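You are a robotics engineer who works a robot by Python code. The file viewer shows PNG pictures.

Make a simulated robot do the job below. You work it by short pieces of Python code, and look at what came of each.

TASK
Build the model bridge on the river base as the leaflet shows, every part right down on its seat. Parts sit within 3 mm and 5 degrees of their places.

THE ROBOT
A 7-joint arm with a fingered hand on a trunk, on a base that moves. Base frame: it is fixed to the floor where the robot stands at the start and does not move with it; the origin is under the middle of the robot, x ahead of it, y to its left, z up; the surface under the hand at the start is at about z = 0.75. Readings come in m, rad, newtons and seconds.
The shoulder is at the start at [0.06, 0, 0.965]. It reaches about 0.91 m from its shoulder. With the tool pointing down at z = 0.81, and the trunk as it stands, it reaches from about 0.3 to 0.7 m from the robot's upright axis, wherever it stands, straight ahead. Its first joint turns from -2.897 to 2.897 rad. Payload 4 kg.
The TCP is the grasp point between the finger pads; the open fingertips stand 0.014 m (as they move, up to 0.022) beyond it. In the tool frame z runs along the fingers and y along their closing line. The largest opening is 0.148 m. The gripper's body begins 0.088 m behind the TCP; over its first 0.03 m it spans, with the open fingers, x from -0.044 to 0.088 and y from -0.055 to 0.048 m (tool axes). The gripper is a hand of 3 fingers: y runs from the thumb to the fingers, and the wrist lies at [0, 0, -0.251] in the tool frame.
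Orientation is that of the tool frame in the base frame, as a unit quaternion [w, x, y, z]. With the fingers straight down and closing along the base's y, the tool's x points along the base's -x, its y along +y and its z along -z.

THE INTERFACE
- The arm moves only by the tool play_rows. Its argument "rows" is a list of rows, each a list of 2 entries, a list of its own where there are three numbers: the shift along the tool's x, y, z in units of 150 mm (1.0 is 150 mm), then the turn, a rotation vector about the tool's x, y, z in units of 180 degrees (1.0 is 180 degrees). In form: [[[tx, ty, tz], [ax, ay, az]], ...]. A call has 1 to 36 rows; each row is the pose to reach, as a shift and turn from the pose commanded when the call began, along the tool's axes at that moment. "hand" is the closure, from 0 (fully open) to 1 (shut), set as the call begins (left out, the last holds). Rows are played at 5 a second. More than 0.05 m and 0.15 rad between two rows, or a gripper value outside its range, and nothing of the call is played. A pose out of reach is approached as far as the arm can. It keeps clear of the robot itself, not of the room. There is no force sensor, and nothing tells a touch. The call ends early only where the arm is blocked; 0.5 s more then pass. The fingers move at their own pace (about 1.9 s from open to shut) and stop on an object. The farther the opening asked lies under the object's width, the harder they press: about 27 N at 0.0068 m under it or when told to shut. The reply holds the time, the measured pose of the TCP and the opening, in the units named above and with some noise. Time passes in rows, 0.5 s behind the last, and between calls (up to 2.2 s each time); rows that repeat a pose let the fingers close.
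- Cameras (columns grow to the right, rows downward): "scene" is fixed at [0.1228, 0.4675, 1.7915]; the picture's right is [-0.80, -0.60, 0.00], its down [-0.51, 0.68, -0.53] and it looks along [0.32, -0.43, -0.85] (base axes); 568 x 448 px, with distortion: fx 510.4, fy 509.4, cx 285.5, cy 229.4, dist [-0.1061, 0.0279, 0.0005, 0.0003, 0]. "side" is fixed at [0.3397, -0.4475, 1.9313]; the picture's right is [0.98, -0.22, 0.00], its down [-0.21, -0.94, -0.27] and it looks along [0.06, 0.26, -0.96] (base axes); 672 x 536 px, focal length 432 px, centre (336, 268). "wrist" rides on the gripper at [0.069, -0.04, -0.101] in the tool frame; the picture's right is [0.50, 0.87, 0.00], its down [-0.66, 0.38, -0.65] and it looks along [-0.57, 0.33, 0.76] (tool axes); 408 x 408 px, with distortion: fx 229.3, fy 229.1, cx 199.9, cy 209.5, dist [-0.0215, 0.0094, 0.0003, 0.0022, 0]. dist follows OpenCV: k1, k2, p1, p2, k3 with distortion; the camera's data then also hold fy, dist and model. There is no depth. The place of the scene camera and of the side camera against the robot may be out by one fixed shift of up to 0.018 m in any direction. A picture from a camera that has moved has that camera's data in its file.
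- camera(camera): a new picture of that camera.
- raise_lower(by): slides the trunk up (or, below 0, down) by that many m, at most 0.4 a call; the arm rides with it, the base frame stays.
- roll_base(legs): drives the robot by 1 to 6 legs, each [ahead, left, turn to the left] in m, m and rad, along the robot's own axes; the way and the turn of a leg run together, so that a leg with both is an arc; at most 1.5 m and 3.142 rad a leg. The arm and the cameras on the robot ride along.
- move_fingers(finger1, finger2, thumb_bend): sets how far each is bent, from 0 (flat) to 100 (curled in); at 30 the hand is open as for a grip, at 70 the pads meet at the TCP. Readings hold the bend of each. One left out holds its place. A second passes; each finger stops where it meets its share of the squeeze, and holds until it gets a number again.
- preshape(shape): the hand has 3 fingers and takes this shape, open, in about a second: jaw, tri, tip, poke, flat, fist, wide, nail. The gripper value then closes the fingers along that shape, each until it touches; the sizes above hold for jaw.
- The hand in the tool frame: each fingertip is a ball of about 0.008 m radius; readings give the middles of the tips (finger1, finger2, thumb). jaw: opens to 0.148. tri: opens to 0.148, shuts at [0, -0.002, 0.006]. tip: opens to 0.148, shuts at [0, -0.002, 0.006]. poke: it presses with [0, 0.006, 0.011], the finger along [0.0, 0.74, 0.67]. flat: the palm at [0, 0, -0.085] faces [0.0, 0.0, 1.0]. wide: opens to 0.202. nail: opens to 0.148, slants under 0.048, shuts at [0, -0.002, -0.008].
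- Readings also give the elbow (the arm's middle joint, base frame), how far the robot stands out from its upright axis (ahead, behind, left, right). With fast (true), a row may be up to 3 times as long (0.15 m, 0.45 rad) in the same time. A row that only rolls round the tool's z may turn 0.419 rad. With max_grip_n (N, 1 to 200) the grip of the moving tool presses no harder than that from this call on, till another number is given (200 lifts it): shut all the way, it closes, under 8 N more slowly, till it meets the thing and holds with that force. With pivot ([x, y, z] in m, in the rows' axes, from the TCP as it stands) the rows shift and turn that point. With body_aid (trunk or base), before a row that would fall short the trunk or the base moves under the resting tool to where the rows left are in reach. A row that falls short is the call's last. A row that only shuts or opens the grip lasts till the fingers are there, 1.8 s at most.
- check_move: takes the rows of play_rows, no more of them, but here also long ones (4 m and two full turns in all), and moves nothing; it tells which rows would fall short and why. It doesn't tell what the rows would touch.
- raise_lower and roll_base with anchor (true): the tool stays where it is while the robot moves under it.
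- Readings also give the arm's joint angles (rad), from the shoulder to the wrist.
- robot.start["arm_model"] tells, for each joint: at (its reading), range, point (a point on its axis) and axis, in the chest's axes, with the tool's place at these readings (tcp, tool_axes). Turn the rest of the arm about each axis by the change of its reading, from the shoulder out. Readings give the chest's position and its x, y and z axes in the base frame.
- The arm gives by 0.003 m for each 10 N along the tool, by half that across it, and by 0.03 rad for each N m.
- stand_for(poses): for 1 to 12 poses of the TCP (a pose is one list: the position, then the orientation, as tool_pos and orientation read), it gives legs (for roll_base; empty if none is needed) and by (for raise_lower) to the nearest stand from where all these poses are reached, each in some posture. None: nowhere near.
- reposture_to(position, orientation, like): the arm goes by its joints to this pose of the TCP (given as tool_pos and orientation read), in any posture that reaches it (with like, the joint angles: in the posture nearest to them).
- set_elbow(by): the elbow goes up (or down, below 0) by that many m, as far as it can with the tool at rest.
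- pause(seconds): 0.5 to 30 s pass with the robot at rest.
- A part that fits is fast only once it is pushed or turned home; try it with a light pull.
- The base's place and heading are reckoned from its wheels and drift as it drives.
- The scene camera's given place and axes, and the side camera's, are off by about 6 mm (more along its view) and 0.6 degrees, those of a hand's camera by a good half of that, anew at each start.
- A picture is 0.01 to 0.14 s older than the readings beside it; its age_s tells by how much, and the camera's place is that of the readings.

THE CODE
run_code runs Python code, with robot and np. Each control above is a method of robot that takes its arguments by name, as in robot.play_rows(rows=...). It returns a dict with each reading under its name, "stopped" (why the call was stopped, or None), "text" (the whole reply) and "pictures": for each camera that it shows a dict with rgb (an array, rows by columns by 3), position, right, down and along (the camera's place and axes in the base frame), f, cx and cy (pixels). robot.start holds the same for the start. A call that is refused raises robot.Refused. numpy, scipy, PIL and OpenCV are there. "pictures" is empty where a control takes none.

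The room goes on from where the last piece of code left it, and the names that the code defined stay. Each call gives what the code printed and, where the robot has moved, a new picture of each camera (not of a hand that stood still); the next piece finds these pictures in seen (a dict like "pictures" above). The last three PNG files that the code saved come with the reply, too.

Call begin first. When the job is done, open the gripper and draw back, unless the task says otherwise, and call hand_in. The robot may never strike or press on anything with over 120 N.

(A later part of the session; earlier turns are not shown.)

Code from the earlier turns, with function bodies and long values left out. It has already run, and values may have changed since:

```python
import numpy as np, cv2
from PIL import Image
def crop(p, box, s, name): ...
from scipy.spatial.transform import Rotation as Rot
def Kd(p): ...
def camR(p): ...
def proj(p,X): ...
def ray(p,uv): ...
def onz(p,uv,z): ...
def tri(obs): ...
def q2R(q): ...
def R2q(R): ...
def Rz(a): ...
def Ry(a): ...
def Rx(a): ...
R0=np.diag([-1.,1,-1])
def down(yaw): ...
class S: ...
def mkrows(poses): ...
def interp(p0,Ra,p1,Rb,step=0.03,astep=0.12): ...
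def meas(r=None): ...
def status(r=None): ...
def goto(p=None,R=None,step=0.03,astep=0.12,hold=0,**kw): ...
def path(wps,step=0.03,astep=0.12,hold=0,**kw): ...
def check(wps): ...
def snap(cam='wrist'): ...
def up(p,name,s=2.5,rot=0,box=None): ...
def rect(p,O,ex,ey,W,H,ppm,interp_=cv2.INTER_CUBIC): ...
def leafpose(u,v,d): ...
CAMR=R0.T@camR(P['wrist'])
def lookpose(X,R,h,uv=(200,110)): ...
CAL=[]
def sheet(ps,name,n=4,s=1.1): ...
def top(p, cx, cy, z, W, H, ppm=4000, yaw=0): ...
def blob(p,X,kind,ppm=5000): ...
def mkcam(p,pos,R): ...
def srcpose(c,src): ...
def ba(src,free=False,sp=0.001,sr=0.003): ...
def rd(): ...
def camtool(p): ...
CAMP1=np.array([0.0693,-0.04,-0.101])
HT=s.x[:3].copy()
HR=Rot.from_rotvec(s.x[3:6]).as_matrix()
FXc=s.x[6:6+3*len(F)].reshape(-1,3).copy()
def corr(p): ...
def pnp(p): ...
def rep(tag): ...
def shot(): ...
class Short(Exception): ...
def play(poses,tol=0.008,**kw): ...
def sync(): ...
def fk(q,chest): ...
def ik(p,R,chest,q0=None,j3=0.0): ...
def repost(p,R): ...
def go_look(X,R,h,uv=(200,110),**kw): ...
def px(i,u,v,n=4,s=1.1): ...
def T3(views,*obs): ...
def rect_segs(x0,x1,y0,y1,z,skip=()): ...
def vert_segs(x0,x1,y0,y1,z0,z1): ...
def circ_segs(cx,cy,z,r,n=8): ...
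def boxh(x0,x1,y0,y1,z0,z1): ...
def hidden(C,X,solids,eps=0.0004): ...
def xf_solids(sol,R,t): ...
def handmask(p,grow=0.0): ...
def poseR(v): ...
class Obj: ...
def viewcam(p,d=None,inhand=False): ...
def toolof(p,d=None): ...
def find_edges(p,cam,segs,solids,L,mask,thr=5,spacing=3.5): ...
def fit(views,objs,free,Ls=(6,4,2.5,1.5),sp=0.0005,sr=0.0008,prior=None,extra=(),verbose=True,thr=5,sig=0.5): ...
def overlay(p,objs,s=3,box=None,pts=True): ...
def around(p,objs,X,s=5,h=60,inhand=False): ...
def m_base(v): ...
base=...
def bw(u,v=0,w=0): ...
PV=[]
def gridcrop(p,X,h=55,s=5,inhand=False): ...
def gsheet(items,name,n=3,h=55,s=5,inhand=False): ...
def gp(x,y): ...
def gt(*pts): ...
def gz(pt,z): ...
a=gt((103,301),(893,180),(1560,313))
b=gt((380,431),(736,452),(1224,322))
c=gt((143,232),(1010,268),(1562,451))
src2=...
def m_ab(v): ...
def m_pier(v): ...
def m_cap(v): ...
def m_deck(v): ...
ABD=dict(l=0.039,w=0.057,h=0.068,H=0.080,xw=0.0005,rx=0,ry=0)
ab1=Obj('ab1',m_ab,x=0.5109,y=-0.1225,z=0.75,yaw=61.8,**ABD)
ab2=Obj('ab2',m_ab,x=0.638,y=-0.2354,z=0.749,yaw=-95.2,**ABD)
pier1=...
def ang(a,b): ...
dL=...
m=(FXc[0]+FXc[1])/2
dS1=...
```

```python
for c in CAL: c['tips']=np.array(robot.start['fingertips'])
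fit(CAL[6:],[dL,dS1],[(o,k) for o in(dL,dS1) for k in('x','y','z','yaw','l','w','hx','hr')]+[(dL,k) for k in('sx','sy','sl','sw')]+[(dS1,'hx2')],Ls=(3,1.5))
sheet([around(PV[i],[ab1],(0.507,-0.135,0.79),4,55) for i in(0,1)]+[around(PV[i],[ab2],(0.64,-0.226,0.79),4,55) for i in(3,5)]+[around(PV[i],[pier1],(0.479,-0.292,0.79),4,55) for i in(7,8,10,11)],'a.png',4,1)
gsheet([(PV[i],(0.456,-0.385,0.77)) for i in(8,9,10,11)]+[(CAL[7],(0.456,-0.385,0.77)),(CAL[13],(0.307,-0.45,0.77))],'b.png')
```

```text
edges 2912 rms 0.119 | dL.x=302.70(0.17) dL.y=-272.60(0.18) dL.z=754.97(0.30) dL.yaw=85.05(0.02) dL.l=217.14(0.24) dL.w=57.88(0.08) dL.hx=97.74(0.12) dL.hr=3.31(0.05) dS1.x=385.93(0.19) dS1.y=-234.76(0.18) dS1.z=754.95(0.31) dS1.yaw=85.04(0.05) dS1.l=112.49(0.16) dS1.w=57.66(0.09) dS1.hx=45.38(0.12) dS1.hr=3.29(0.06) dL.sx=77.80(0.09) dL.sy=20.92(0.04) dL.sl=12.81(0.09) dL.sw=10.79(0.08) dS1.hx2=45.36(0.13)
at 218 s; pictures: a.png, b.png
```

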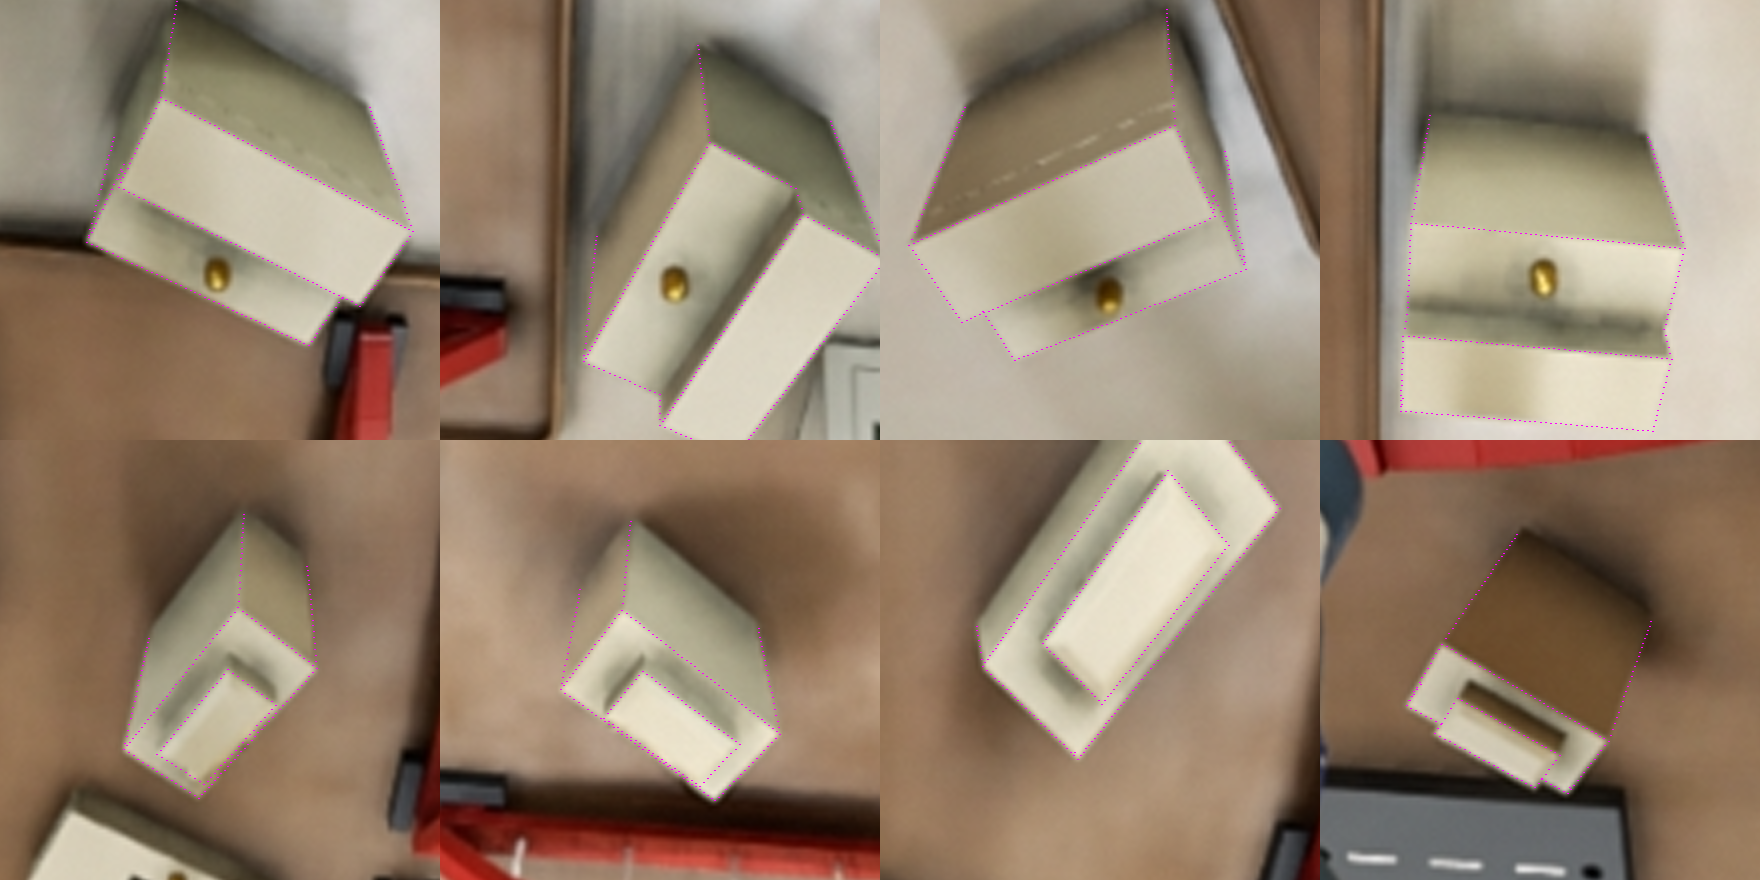

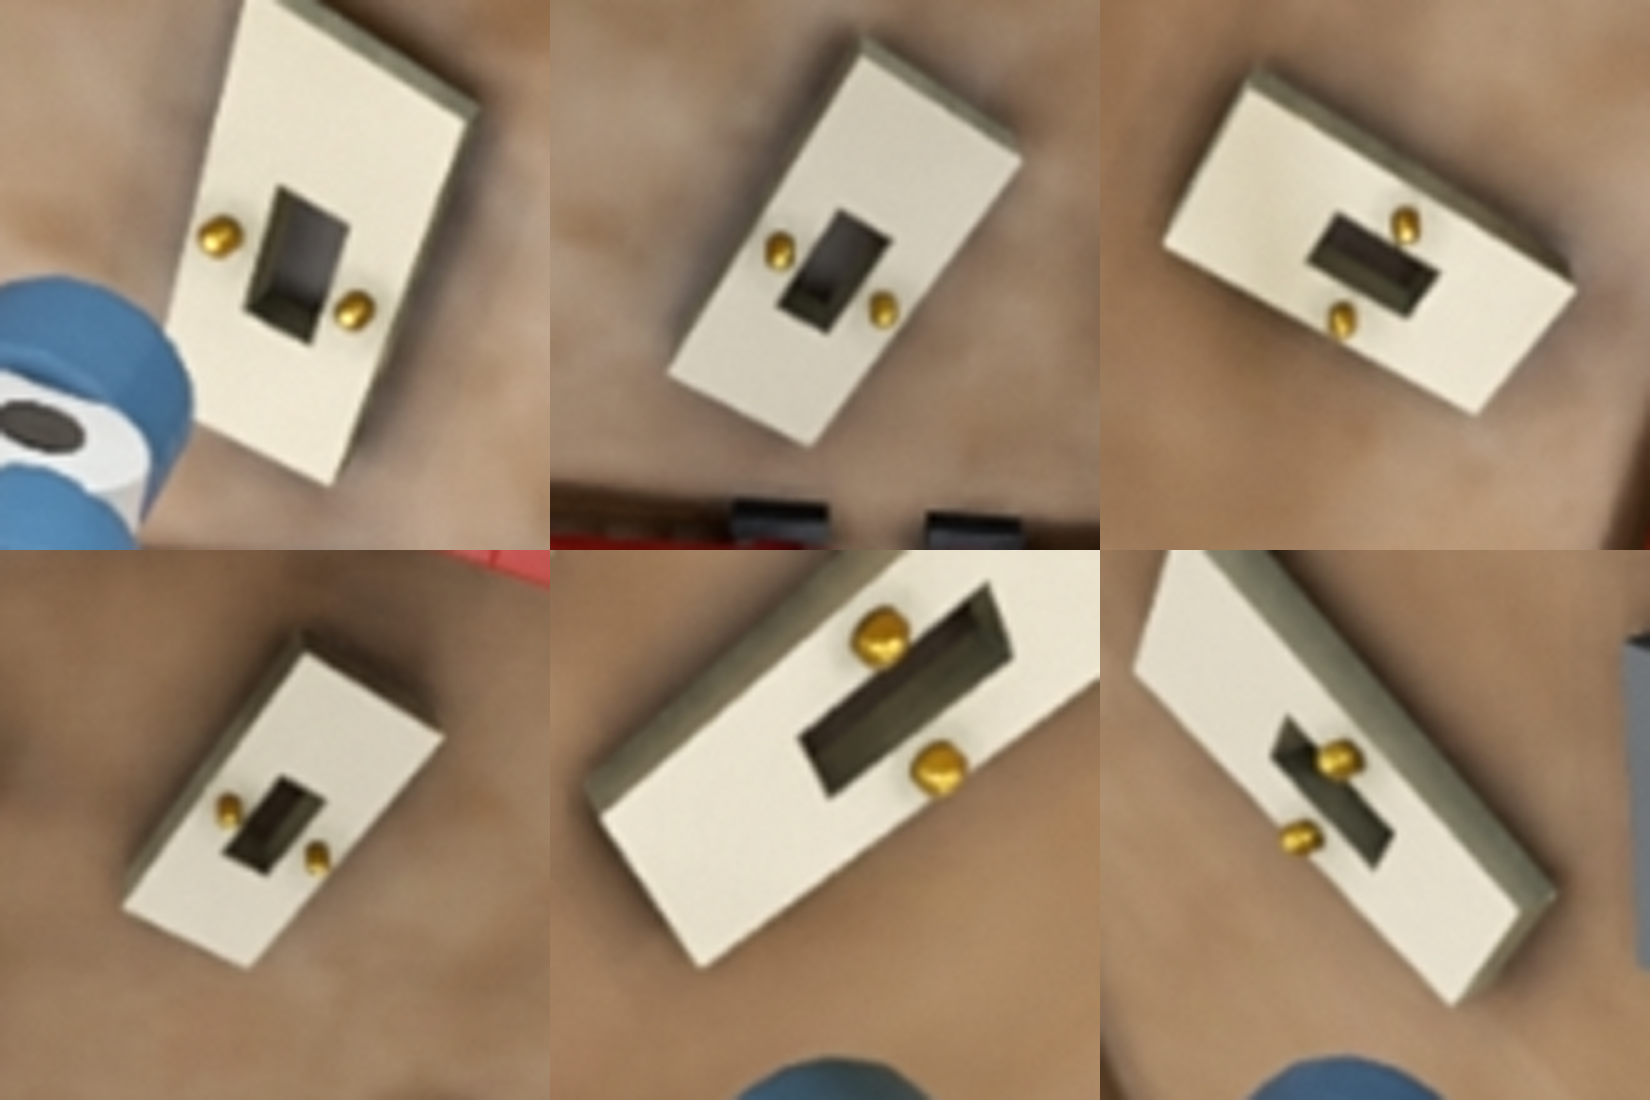

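```python
c4=[gz(q,0.767) for q in [(863,55),(1023,160),(808,447),(668,373)]]; print(c4)
m=np.mean(c4,0); CAPD=dict(l=0.040,w=0.078,h=0.012,tl=0.013,tw=0.025,px=0.0123,rx=0,ry=0)
cap1=Obj('cap1',m_cap,x=m[0],y=m[1],z=0.755,yaw=ang(c4[0],c4[1]),**CAPD)
fit(PV[6:12],[cap1],[(cap1,k) for k in('x','y','z','yaw','l','w','tl','tw')],Ls=(4,2.5,1.5),extra=[pier1])
c4=[gz(q,0.767) for q in [(1133,670),(1452,1006),(1520,912)]]; m=(c4[0]+c4[2])/2
cap2=Obj('cap2',m_cap,**{**cap1.v,'x':m[0],'y':m[1],'yaw':ang(c4[1],c4[2])})
fit([CAL[i] for i in(2,3,4,8,10,11,13)],[cap2],[(cap2,k) for k in('x','y','z','yaw')],Ls=(4,2.5,1.5))
gsheet([(PV[2],(0.553,-0.20,0.765)),(PV[3],(0.553,-0.20,0.765)),(PV[4],(0.553,-0.20,0.765)),(PV[8],(0.54,-0.355,0.765)),(PV[9],(0.54,-0.375,0.765)),(PV[11],(0.54,-0.375,0.765)),(PV[4],(0.548,-0.274,0.83)),(PV[8],(0.548,-0.274,0.80)),(PV[6],(0.548,-0.274,0.80))],'a.png')
```

```text
[array([ 0.4136, -0.3793,  0.767 ]), array([ 0.4322, -0.3492,  0.767 ]), array([ 0.4967, -0.3893,  0.767 ]), array([ 0.4777, -0.4188,  0.767 ])]
edges 424 rms 0.13 | cap1.x=455.45(0.24) cap1.y=-384.27(0.28) cap1.z=754.43(0.49) cap1.yaw=58.35(0.10) cap1.l=36.11(0.11) cap1.w=76.16(0.19) cap1.tl=12.54(0.14) cap1.tw=24.40(0.21)
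edges 362 rms 0.151 | cap2.x=305.47(0.24) cap2.y=-449.06(0.40) cap2.z=755.16(0.46) cap2.yaw=138.39(0.15)
at 218 s; pictures: a.png
```

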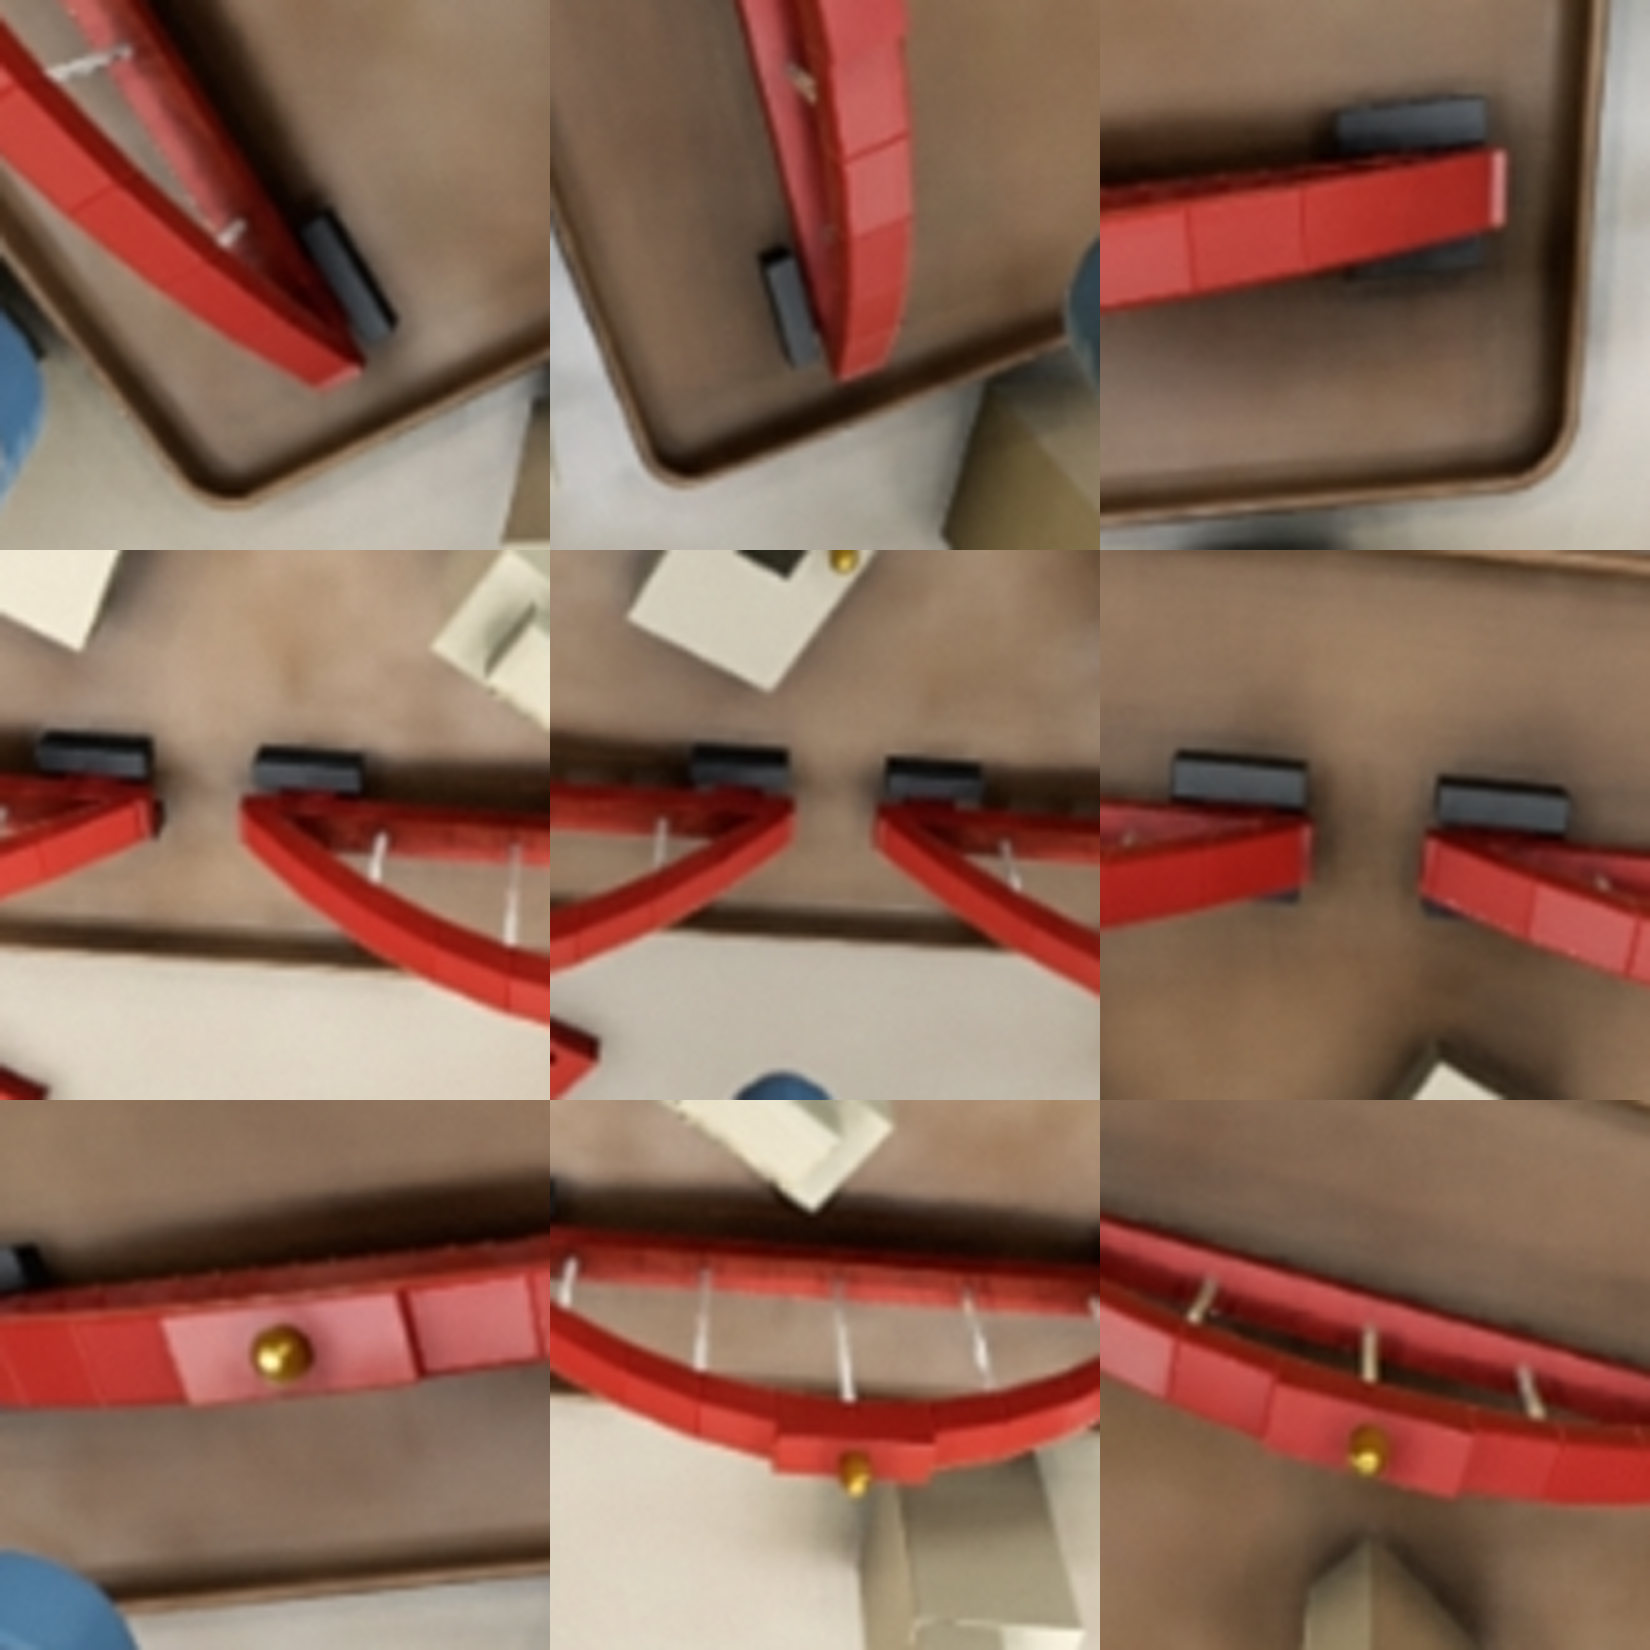

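```python
goto((0.42,-0.30,0.93),down(-120),hold=2)
FV=[]
for f,t in [(30,30),(45,45),(58,58),(66,38),(62,50),(68,68)]:
    r=robot.move_fingers(finger1=f,finger2=f,thumb_bend=t); S.last=r; rd(); FV.append(shot()); print(f,t,S.last['bend'],S.last['fingertips'],S.last['width'],S.last['shape'])
sheet(FV,'a.png',3,1.4)
ims=[]
for p in FV:
    c=mkcam(p,CAMP1+CAMR@HT,CAMR@HR)
    u=np.array([0.866,0.5,0]); im=rect(c,np.array([0,0,-0.095]),u,np.array([0,0,1.]),0.10,0.115,4000)
    for k in range(0,120,10):
        cv2.line(im,(k*4,0),(k*4,460),(0,255,0) if k%50 else (255,0,0),1); cv2.line(im,(0,k*4+20),(400,k*4+20),(0,255,0) if k!=90 else (255,0,0),1)
    ims.append(im)
sheet(ims,'b.png',3,1.2)
```

```text
30 30 [30.0, 30.0, 30.0] [[0.0712, 0.0416, 0.0066], [-0.0711, 0.0407, 0.0056], [0.0005, -0.081, 0.0056]] 0.1269 fingers
45 45 [45.0, 45.0, 43.0] [[0.0475, 0.0264, 0.0058], [-0.0467, 0.0268, 0.0067], [0.0002, -0.054, 0.0069]] 0.0796 fingers
58 58 [57.0, 57.0, 57.0] [[0.0271, 0.0158, 0.0059], [-0.0281, 0.016, 0.0061], [0.0001, -0.0319, 0.0062]] 0.0405 fingers
66 38 [66.0, 66.0, 40.0] [[0.0129, 0.0084, 0.0061], [-0.0132, 0.0087, 0.0059], [-0.0008, -0.0679, 0.0058]] 0.0618 fingers
62 50 [62.0, 62.0, 50.0] [[0.0199, 0.0111, 0.006], [-0.0202, 0.0118, 0.0059], [-0.0003, -0.0453, 0.0057]] 0.0442 fingers
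68 68 [68.0, 68.0, 68.0] [[0.011, 0.0061, 0.0061], [-0.0106, 0.006, 0.0058], [0.0005, -0.0121, 0.0062]] 0.0057 fingers
at 230 s; pictures: scene, wrist, side, a.png, b.png
```

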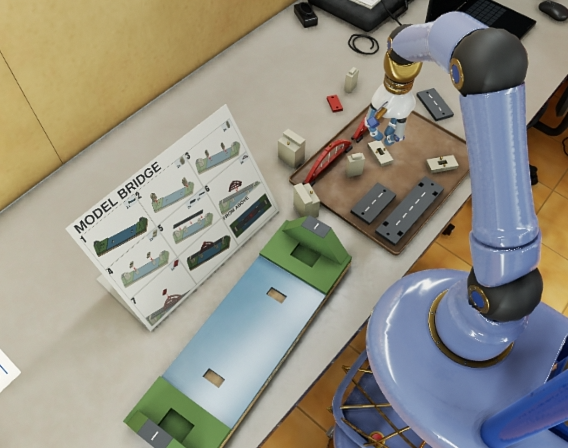

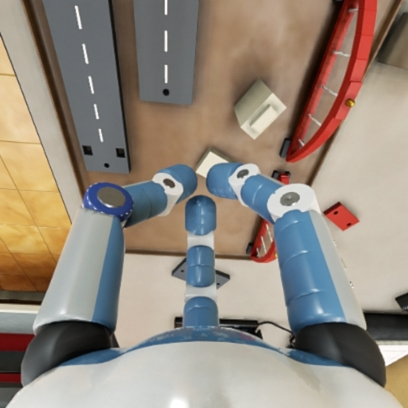

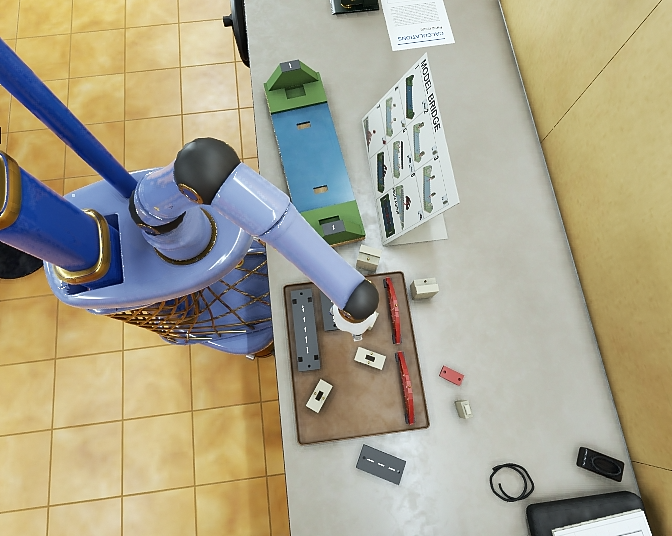

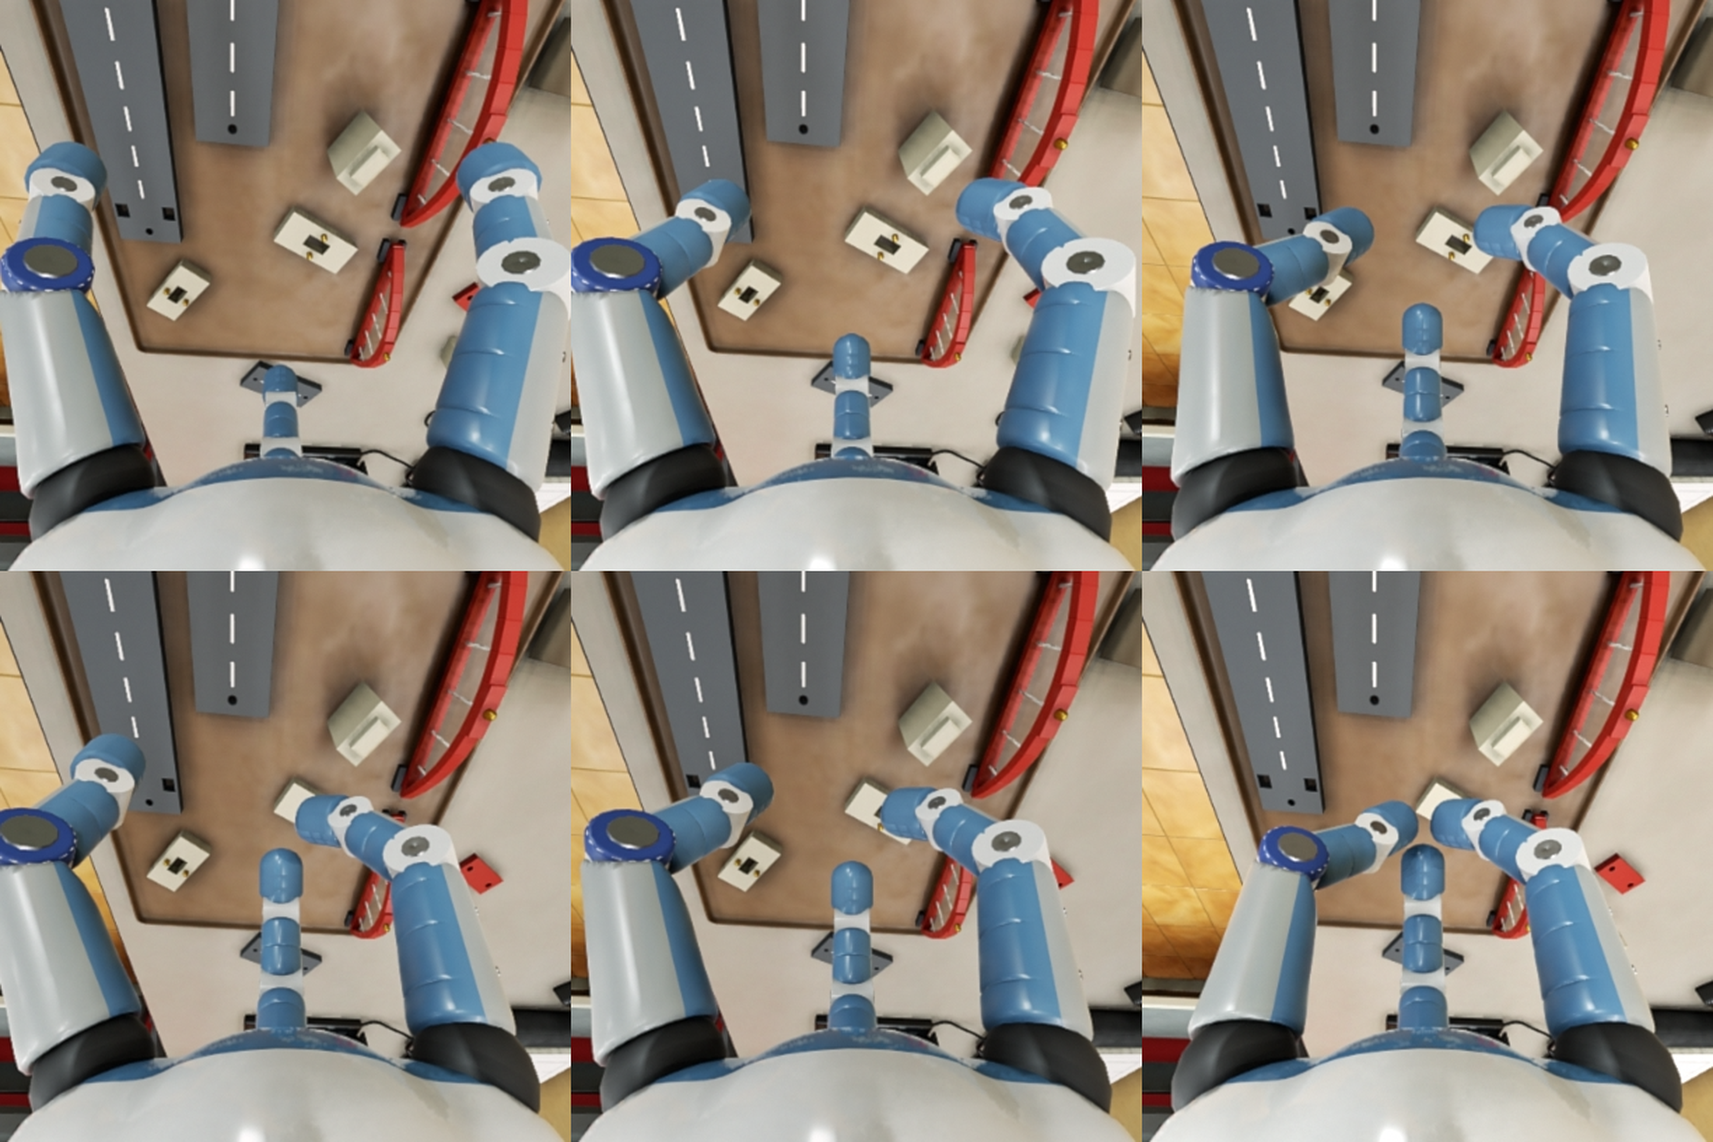

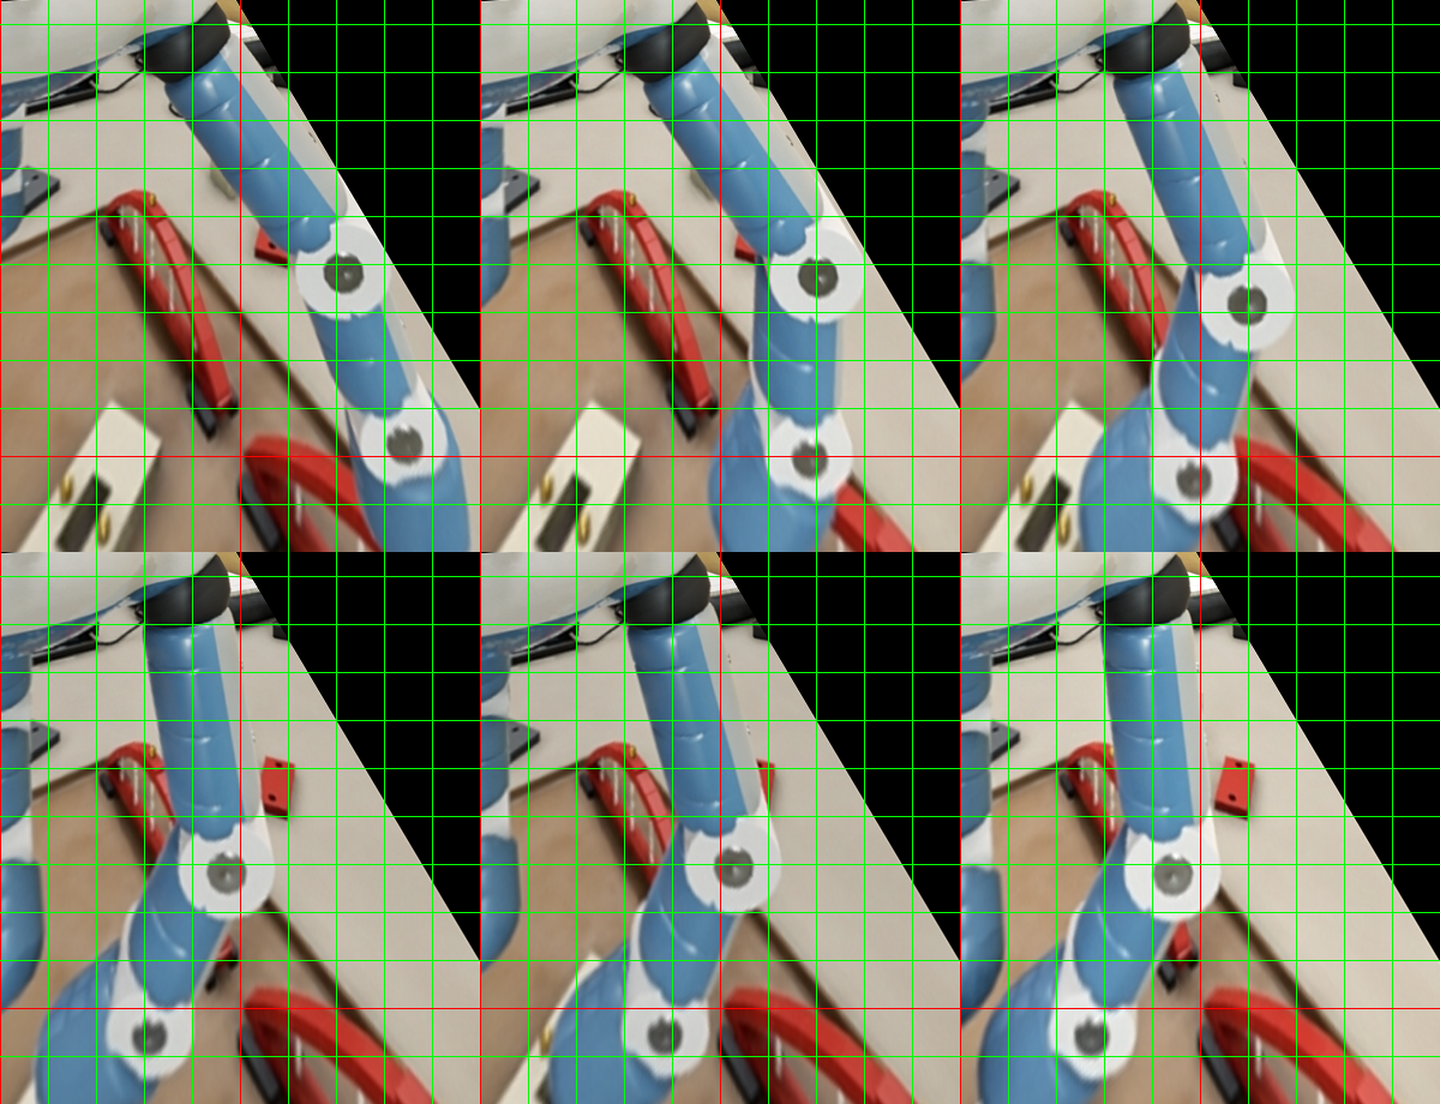

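```python
ct=mkcam(FV[0],CAMP1+CAMR@HT,CAMR@HR)
def onx(uv,x=0.0085):
    v=ray(ct,uv)[0]; return ct['position']+v*(x-ct['position'][0])/v[0]
TH=[]
for r_,a,b in [(81,(65,184),(50,260)),(67.9,(105,203),(30,259)),(54,(132,213),(46,260)),(45.3,(156,224),(62,260)),(31.9,(186,236),(94,262)),(12.1,(238,257),(155,275))]:
    A=onx(np.array(a)/1.4); B=onx(np.array(b)/1.4); TH.append([r_/1000,-A[1],A[2],-B[1],B[2]])
TH=np.array(TH)[::-1]; print(TH*1000)
FG=np.array([[8,24.5,-7,40,-37],[15.5,32,-7,46,-37],[31.4,47.5,-8,57,-40],[54,65,-12,66,-45],[82,78.6,-14,67.6,-46]])/1000
src3=r'''
def hand_spheres(tips,n=5):
    out=[]
    for i,t in enumerate(np.array(tips)):
        rad=np.hypot(t[0],t[1]); u=np.array([[0.866,0.5,0],[-0.866,0.5,0],[0,-1.,0]][i]); Tb=TH if i==2 else FG
        f=lambda k: np.interp(rad,Tb[:,0],Tb[:,k]) if rad>=Tb[0,0] else Tb[0,k]+(rad-Tb[0,0])*(k%2)
        ez=np.array([0,0,1.])
        ch=[(t,0.0083),(u*f(1)+ez*f(2),0.0095),(u*f(3)+ez*f(4),0.011),(u*0.036-ez*0.085,0.011)]
        for (a,ra),(b,rb) in zip(ch[:-1],ch[1:]):
            for s_ in np.linspace(0,1,n): out.append(np.r_[a+(b-a)*s_,ra+(rb-ra)*s_])
    return np.array(out)
def handmask(p,grow=0.0):
    m=np.zeros((408,408),np.uint8); m[322:]=1
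    c=mkcam(p,CAMP1+CAMR@HT,CAMR@HR); an=np.linspace(0,2*np.pi,16,endpoint=False)
    for sp_ in hand_spheres(p['tips'],9):
        X=sp_[:3]; r_=sp_[3]+grow
        d=X-c['position']; d/=np.linalg.norm(d); e1=np.cross(d,[0,0,1.]); e1/=np.linalg.norm(e1); e2=np.cross(d,e1)
        uv=proj(c,X+r_*(np.cos(an)[:,None]*e1+np.sin(an)[:,None]*e2))
        cv2.fillConvexPoly(m,np.round(uv).astype(np.int32),1)
    return m>0
def r2n(r): return 30+(0.082-r)/0.00185
def tips_for(rf,rt,rf2=None):
    rf2=rf if rf2 is None else rf2
    return np.array([[0.866*rf,0.5*rf,0.006],[-0.866*rf2,0.5*rf2,0.006],[0,-rt,0.006]])
def clearance(p,R,tips,objs):
    sp_=hand_spheres(tips); X=p+sp_[:,:3]@R.T; out={}
    for o in objs:
        best=1
        for A,b in o.geo()[1]:
            dd=X@A.T-b
            if len(b)==6: dist=np.where(dd.max(1)>0,np.sqrt((np.maximum(dd,0)**2).sum(1)),dd.max(1))
            else: dist=dd.max(1)
            best=min(best,(dist-sp_[:,3]).min())
        out[o.name]=round(best*1000,1)
    return out
def fingers(rf=None,rt=None,rf2=None):
    kw={}
    if rf is not None: kw['finger1']=float(r2n(rf)); kw['finger2']=float(r2n(rf if rf2 is None else rf2))
    if rt is not None: kw['thumb_bend']=float(r2n(rt))
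    r=robot.move_fingers(**kw); S.last=r; rd(); t=np.array(S.last['fingertips'])
    print('fingers r mm',(np.hypot(t[:,0],t[:,1])*1000).round(1),'z',(t[:,2]*1000).round(1),'bend',S.last['bend'],'w',S.last['width'],[l for l in r['text'].split('\n') if l.split(':')[0] not in r])
def opos(o): return np.array([o.v['x'],o.v['y'],o.v['z']])
def ow(o,x=0,y=0,z=0): return opos(o)+poseR(o.v)@np.array([x,y,z])
def setpose(o,t,R):
    a=Rot.from_matrix(R).as_euler('ZXY',degrees=True); o.v.update(x=t[0],y=t[1],z=t[2],yaw=a[0],rx=a[1],ry=a[2])
def to_hand(o,tp,tR):
    Rw=tR@R0; h=Obj(o.name+'H',o.model,inhand=True,**o.v); setpose(h,Rw.T@(opos(o)-tp),Rw.T@poseR(o.v)); return h
def to_world(h,tp,tR):
    Rw=tR@R0; o=Obj(h.name[:-1],h.model,**h.v); setpose(o,tp+Rw@opos(h),Rw@poseR(h.v)); return o
def tool_for(h,t,R):
    Rw=R@poseR(h.v).T; return t-Rw@opos(h),Rw@R0
POSE6=('x','y','z','yaw','rx','ry')
'''
open('lib_hand.py','w').write(src3); exec(src3)
ims=[]
for p in FV[1:5]:
    m=handmask(p,0.001); im=p['rgb'].copy(); im[m]=im[m]//2; ims.append(im)
sheet(ims,'a.png',4,1.1)
for o in(ab1,ab2): o.v.update(l=0.040,w=0.058,H=0.080,xw=0.0)
def ab_grasp(o): return ow(o,-0.018,0,0.064),down(o.v['yaw']-90)
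for o in(ab1,ab2):
    print(o.name,*ab_grasp(o)[:1],clearance(*ab_grasp(o),tips_for(0.052,0.018),[base,o]))
for sg in(-1,1):
    t=Obj('t',m_ab,**ab1.v); setpose(t,bw(sg*0.2252,0,0.030),Rz(base.v['yaw']+(0 if sg>0 else 180)))
    print(clearance(*ab_grasp(t),tips_for(0.0427,0.010),[base,t]),clearance(*ab_grasp(t),tips_for(0.050,0.018),[base,t]))
```

```text
[[ 12.1     22.723  -11.4855  45.3318 -36.6019]
 [ 31.9     41.7767 -13.0186  59.7704 -40.5895]
 [ 45.3     51.719  -13.878   65.6999 -43.9299]
 [ 54.      59.4361 -13.8187  68.282  -45.7643]
 [ 67.9     67.2533 -14.9196  70.8688 -47.2121]
 [ 81.      78.8694 -14.4824  67.6506 -45.3157]]
ab1 [ 0.5029 -0.1381  0.8136] {'base': np.float64(16.9), 'ab1': np.float64(7.7)}
ab2 [ 0.6395 -0.2174  0.8132] {'base': np.float64(120.9), 'ab2': np.float64(7.7)}
{'base': np.float64(2.9), 't': np.float64(-0.3)} {'base': np.float64(2.5), 't': np.float64(6.0)}
{'base': np.float64(2.9), 't': np.float64(-0.3)} {'base': np.float64(2.5), 't': np.float64(6.0)}
at 230 s; pictures: a.png
```

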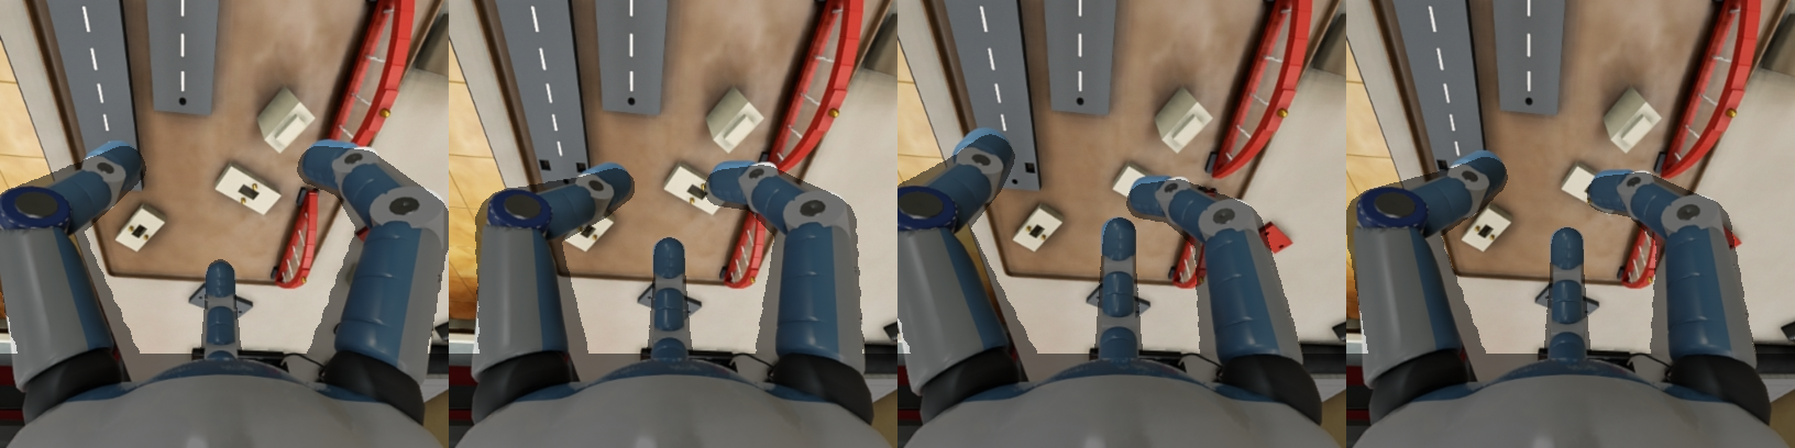

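```python
ims=[]
for p in [FV[0],FV[1],FV[2],FV[5]]:
    s_=4; im=cv2.resize(p['rgb'],None,fx=s_,fy=s_,interpolation=cv2.INTER_CUBIC)
    for c,col in [(mkcam(p,CAMP1+CAMR@HT,CAMR@HR),(255,0,255)),(mkcam(p,CAMP1,CAMR),(0,255,0))]:
        for X in p['tips']:
            an=np.linspace(0,2*np.pi,60); d=X-c['position']; d/=np.linalg.norm(d); e1=np.cross(d,[0,0,1.]); e1/=np.linalg.norm(e1); e2=np.cross(d,e1)
            uv=(proj(c,X+0.008*(np.cos(an)[:,None]*e1+np.sin(an)[:,None]*e2))+0.5)*s_-0.5
            cv2.polylines(im,[np.round(uv).astype(np.int32)],True,col,1)
    y0=[90,115,135,150][len(ims)]
    ims.append(im[y0*4:(y0+[200,170,130,90][len(ims)])*4])
Image.fromarray(np.vstack(ims[1:])).save('a.png'); print(CAMR@HT)
```

```text
[ 0.0029 -0.003  -0.0054]
at 230 s; pictures: a.png
```

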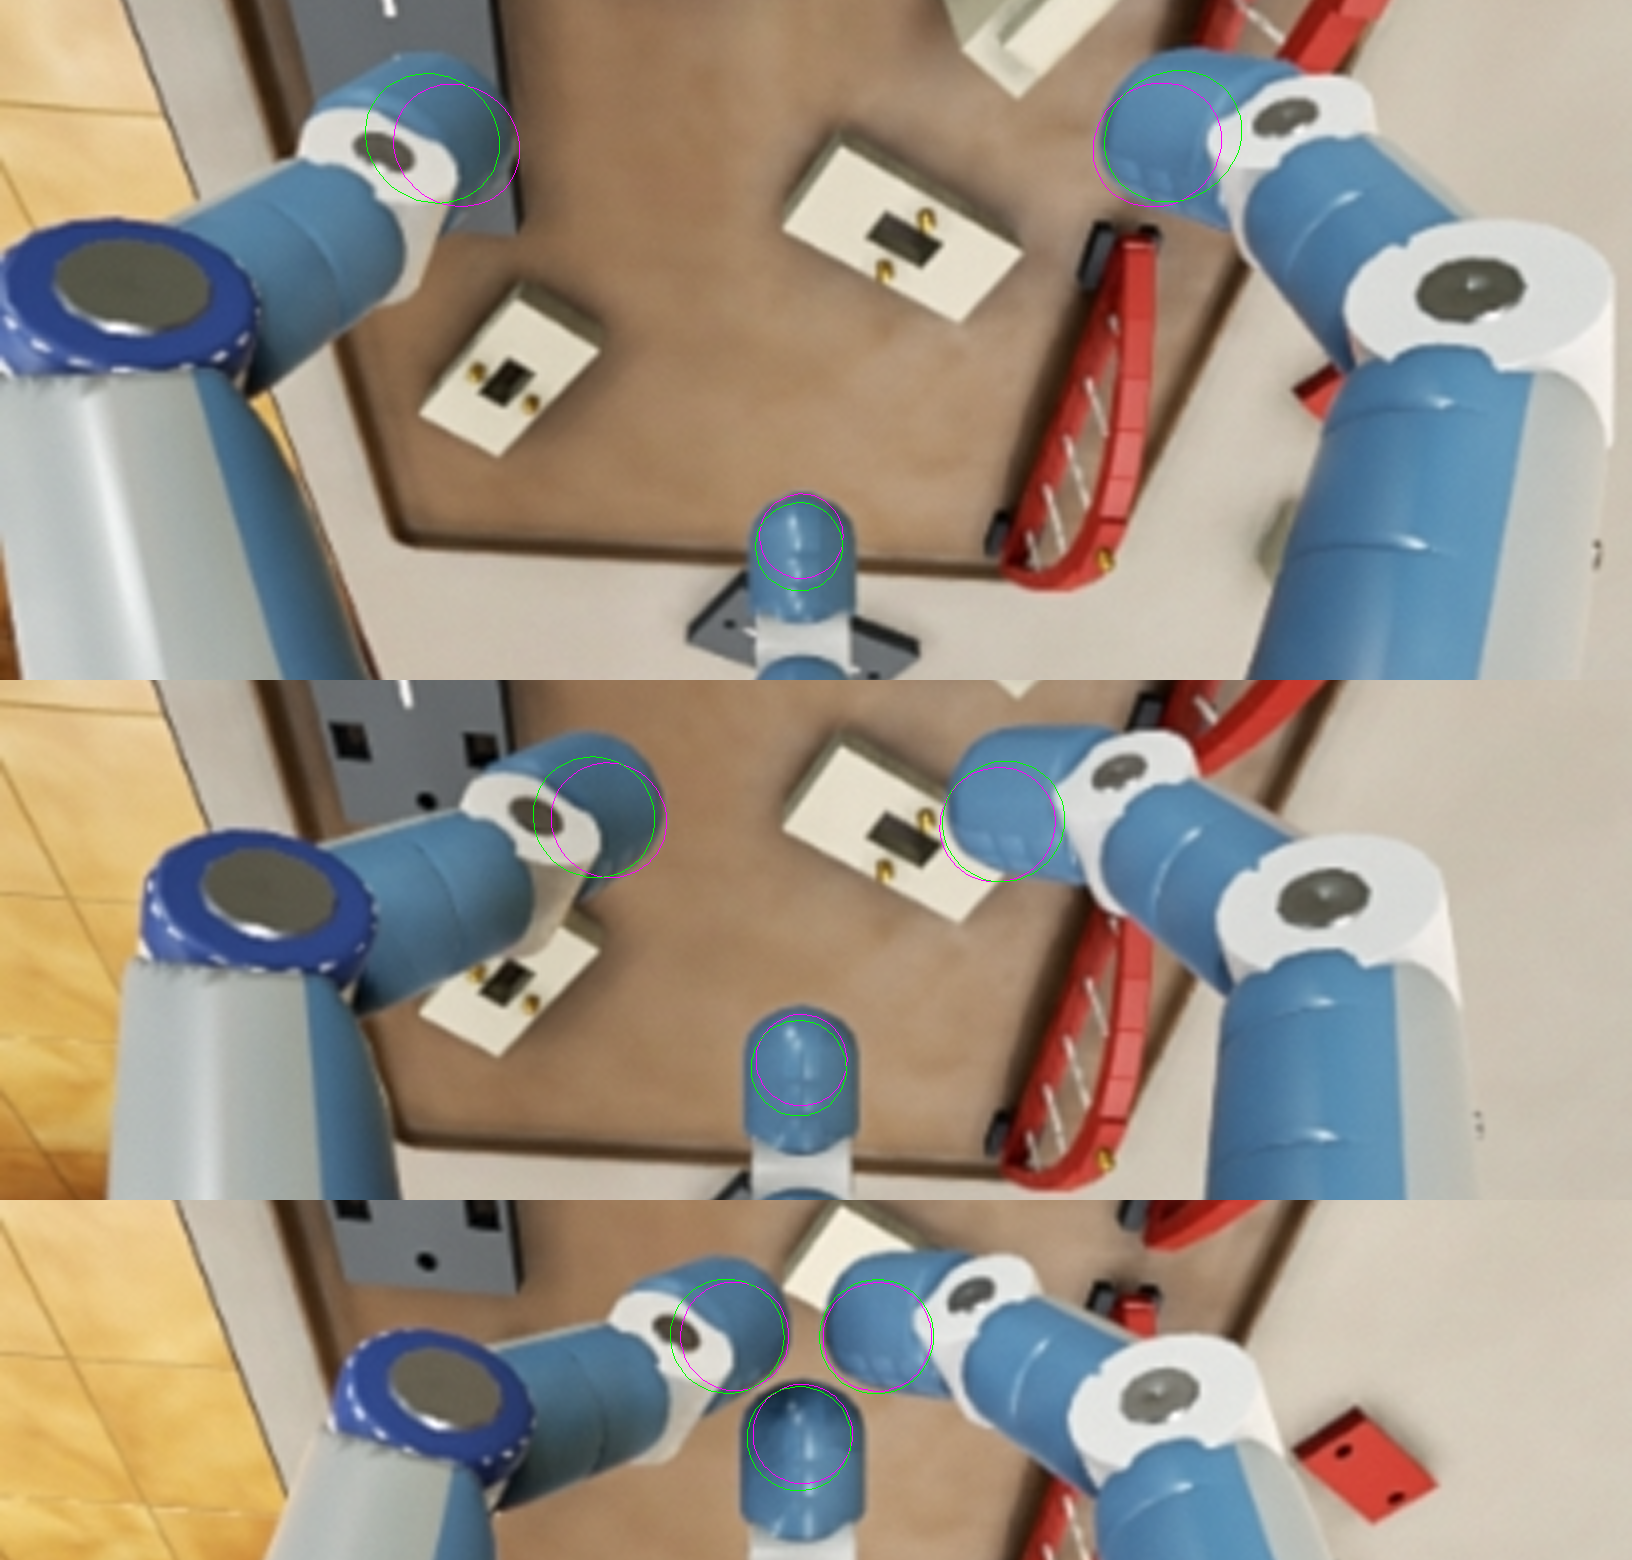

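```python
src4=r'''
def handmask(p,grow=0.0):
    m=np.zeros((408,408),np.uint8); m[322:]=1
    c=mkcam(p,CAMP1+CAMR@HT,CAMR@HR); an=np.linspace(0,2*np.pi,16,endpoint=False)
    sps=list(hand_spheres(p['tips'],9))
    for i,t in enumerate(p['tips']):
        u=np.array([[0.866,0.5,0],[-0.866,0.5,0],[0,-1.,0]][i]); sps+=[np.r_[t+u*0.003,0.0102],np.r_[t+u*0.007+[0,0,-0.003],0.0105]]
    for sp_ in sps:
        X=sp_[:3]; r_=sp_[3]+grow
        d=X-c['position']; d/=np.linalg.norm(d); e1=np.cross(d,[0,0,1.]); e1/=np.linalg.norm(e1); e2=np.cross(d,e1)
        uv=proj(c,X+r_*(np.cos(an)[:,None]*e1+np.sin(an)[:,None]*e2))
        cv2.fillConvexPoly(m,np.round(uv).astype(np.int32),1)
    return m>0
def slow(p=None,R=None,step=0.003,hold=2,**kw): return goto(p,R,step=step,astep=0.03,hold=hold,**kw)
def travel(p,R,zs=0.93,step=0.03,astep=0.12):
    p=np.array(p,float); w=[]
    if S.p[2]<zs: w.append((np.r_[S.p[:2],zs],S.R))
    y0=yawof(S.R); y1=yawof(R); 
    q7=S.last['joint angles'][6]; cur=S.p
    az=lambda x: np.degrees(np.arctan2(x[1]-S.last['chest position'][1],x[0]-S.last['chest position'][0]-0.06))
    j0=az(cur)-y0-90; j0+=360*round((np.degrees(q7)-j0)/360)
    j1=(az(p)-y1-90+180)%360-180
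    dy=(az(p)-az(cur))-(j1-j0)
    z0=max(S.p[2],zs); z1=max(p[2],zs); n=max(1,int(np.ceil(abs(dy)/60)))
    for k in range(1,n+1):
        w.append((np.r_[cur[:2]+(p[:2]-cur[:2])*k/n,z0+(z1-z0)*k/n],down(y0+dy*k/n) if k<n else R))
    if p[2]<zs: w.append((p,R))
    return path(w,step=step,astep=astep,hold=2)
def yawof(R): return np.degrees(np.arctan2(-R[1,0],-R[0,0]))
def see(o,keys=('x','y','z','yaw'),Ls=(5,2.5,1.5),extra=(),p=None,**kw):
    """Fit a resting part in one new picture; gives the picture. The part's pose is then relative to the pose that the picture reports."""
    p=p or shot(); fit([p],[o],[(o,k) for k in keys],Ls=Ls,sp=1e-6,sr=1e-6,extra=extra,**kw); return p
def correct(p,tp,tR,**kw):
    """Move by the difference between the wanted tool pose and the one that picture p was taken at."""
    cp,cR=toolof(p,p.get('d')); dp=tp-cp; dR=tR@cR.T
    print('correct mm',(dp*1000).round(1),'deg',np.degrees(Rot.from_matrix(dR).as_rotvec()).round(2))
    return slow(S.p+dp,dR@S.R,**kw)
'''
open('lib_move.py','w').write(src4); exec(src4)
def ab_grasp(o): return ow(o,-0.019,0,0.064),down(o.v['yaw']-90)
fingers(0.053,0.019)
gp_,gR=ab_grasp(ab2)
travel(gp_+[0,0,0.05],gR,zs=0.90); status(); print(S.last['joint angles'])
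p=see(ab2,prior={'z':0.0005}); gp_,gR=ab_grasp(ab2)
correct(p,gp_+[0,0,0.02],gR,step=0.005)
p2=see(ab2,prior={'z':0.0005})
sheet([overlay(p,[ab2],2),overlay(p2,[ab2],2)],'a.png',2,1)
```

```text
fingers r mm [53.  55.1 18.7] z [5.9 5.8 6. ] bend [45.0, 45.0, 64.0] w 0.051 []
t 234.5 pos [ 0.6386 -0.2182  0.8628] err mm [-1.  -1.8 -0.4] rot err deg [-0.01 -0.11 -0.04] w 0.051 bend [45.0, 45.0, 64.0] stopped None
[0.169, 1.089, -0.435, 0.96, 0.419, 1.166, 1.112]
edges 103 rms 0.138 | ab2.x=637.52(0.13) ab2.y=-235.84(0.12) ab2.z=749.54(0.27) ab2.yaw=-95.44(0.17)
correct mm [  1.7   2.  -29.5] deg [-0.14  0.05  0.03]
edges 125 rms 0.155 | ab2.x=637.20(0.12) ab2.y=-236.23(0.11) ab2.z=749.84(0.19) ab2.yaw=-95.44(0.14)
at 236 s; pictures: scene, wrist, side, a.png
```

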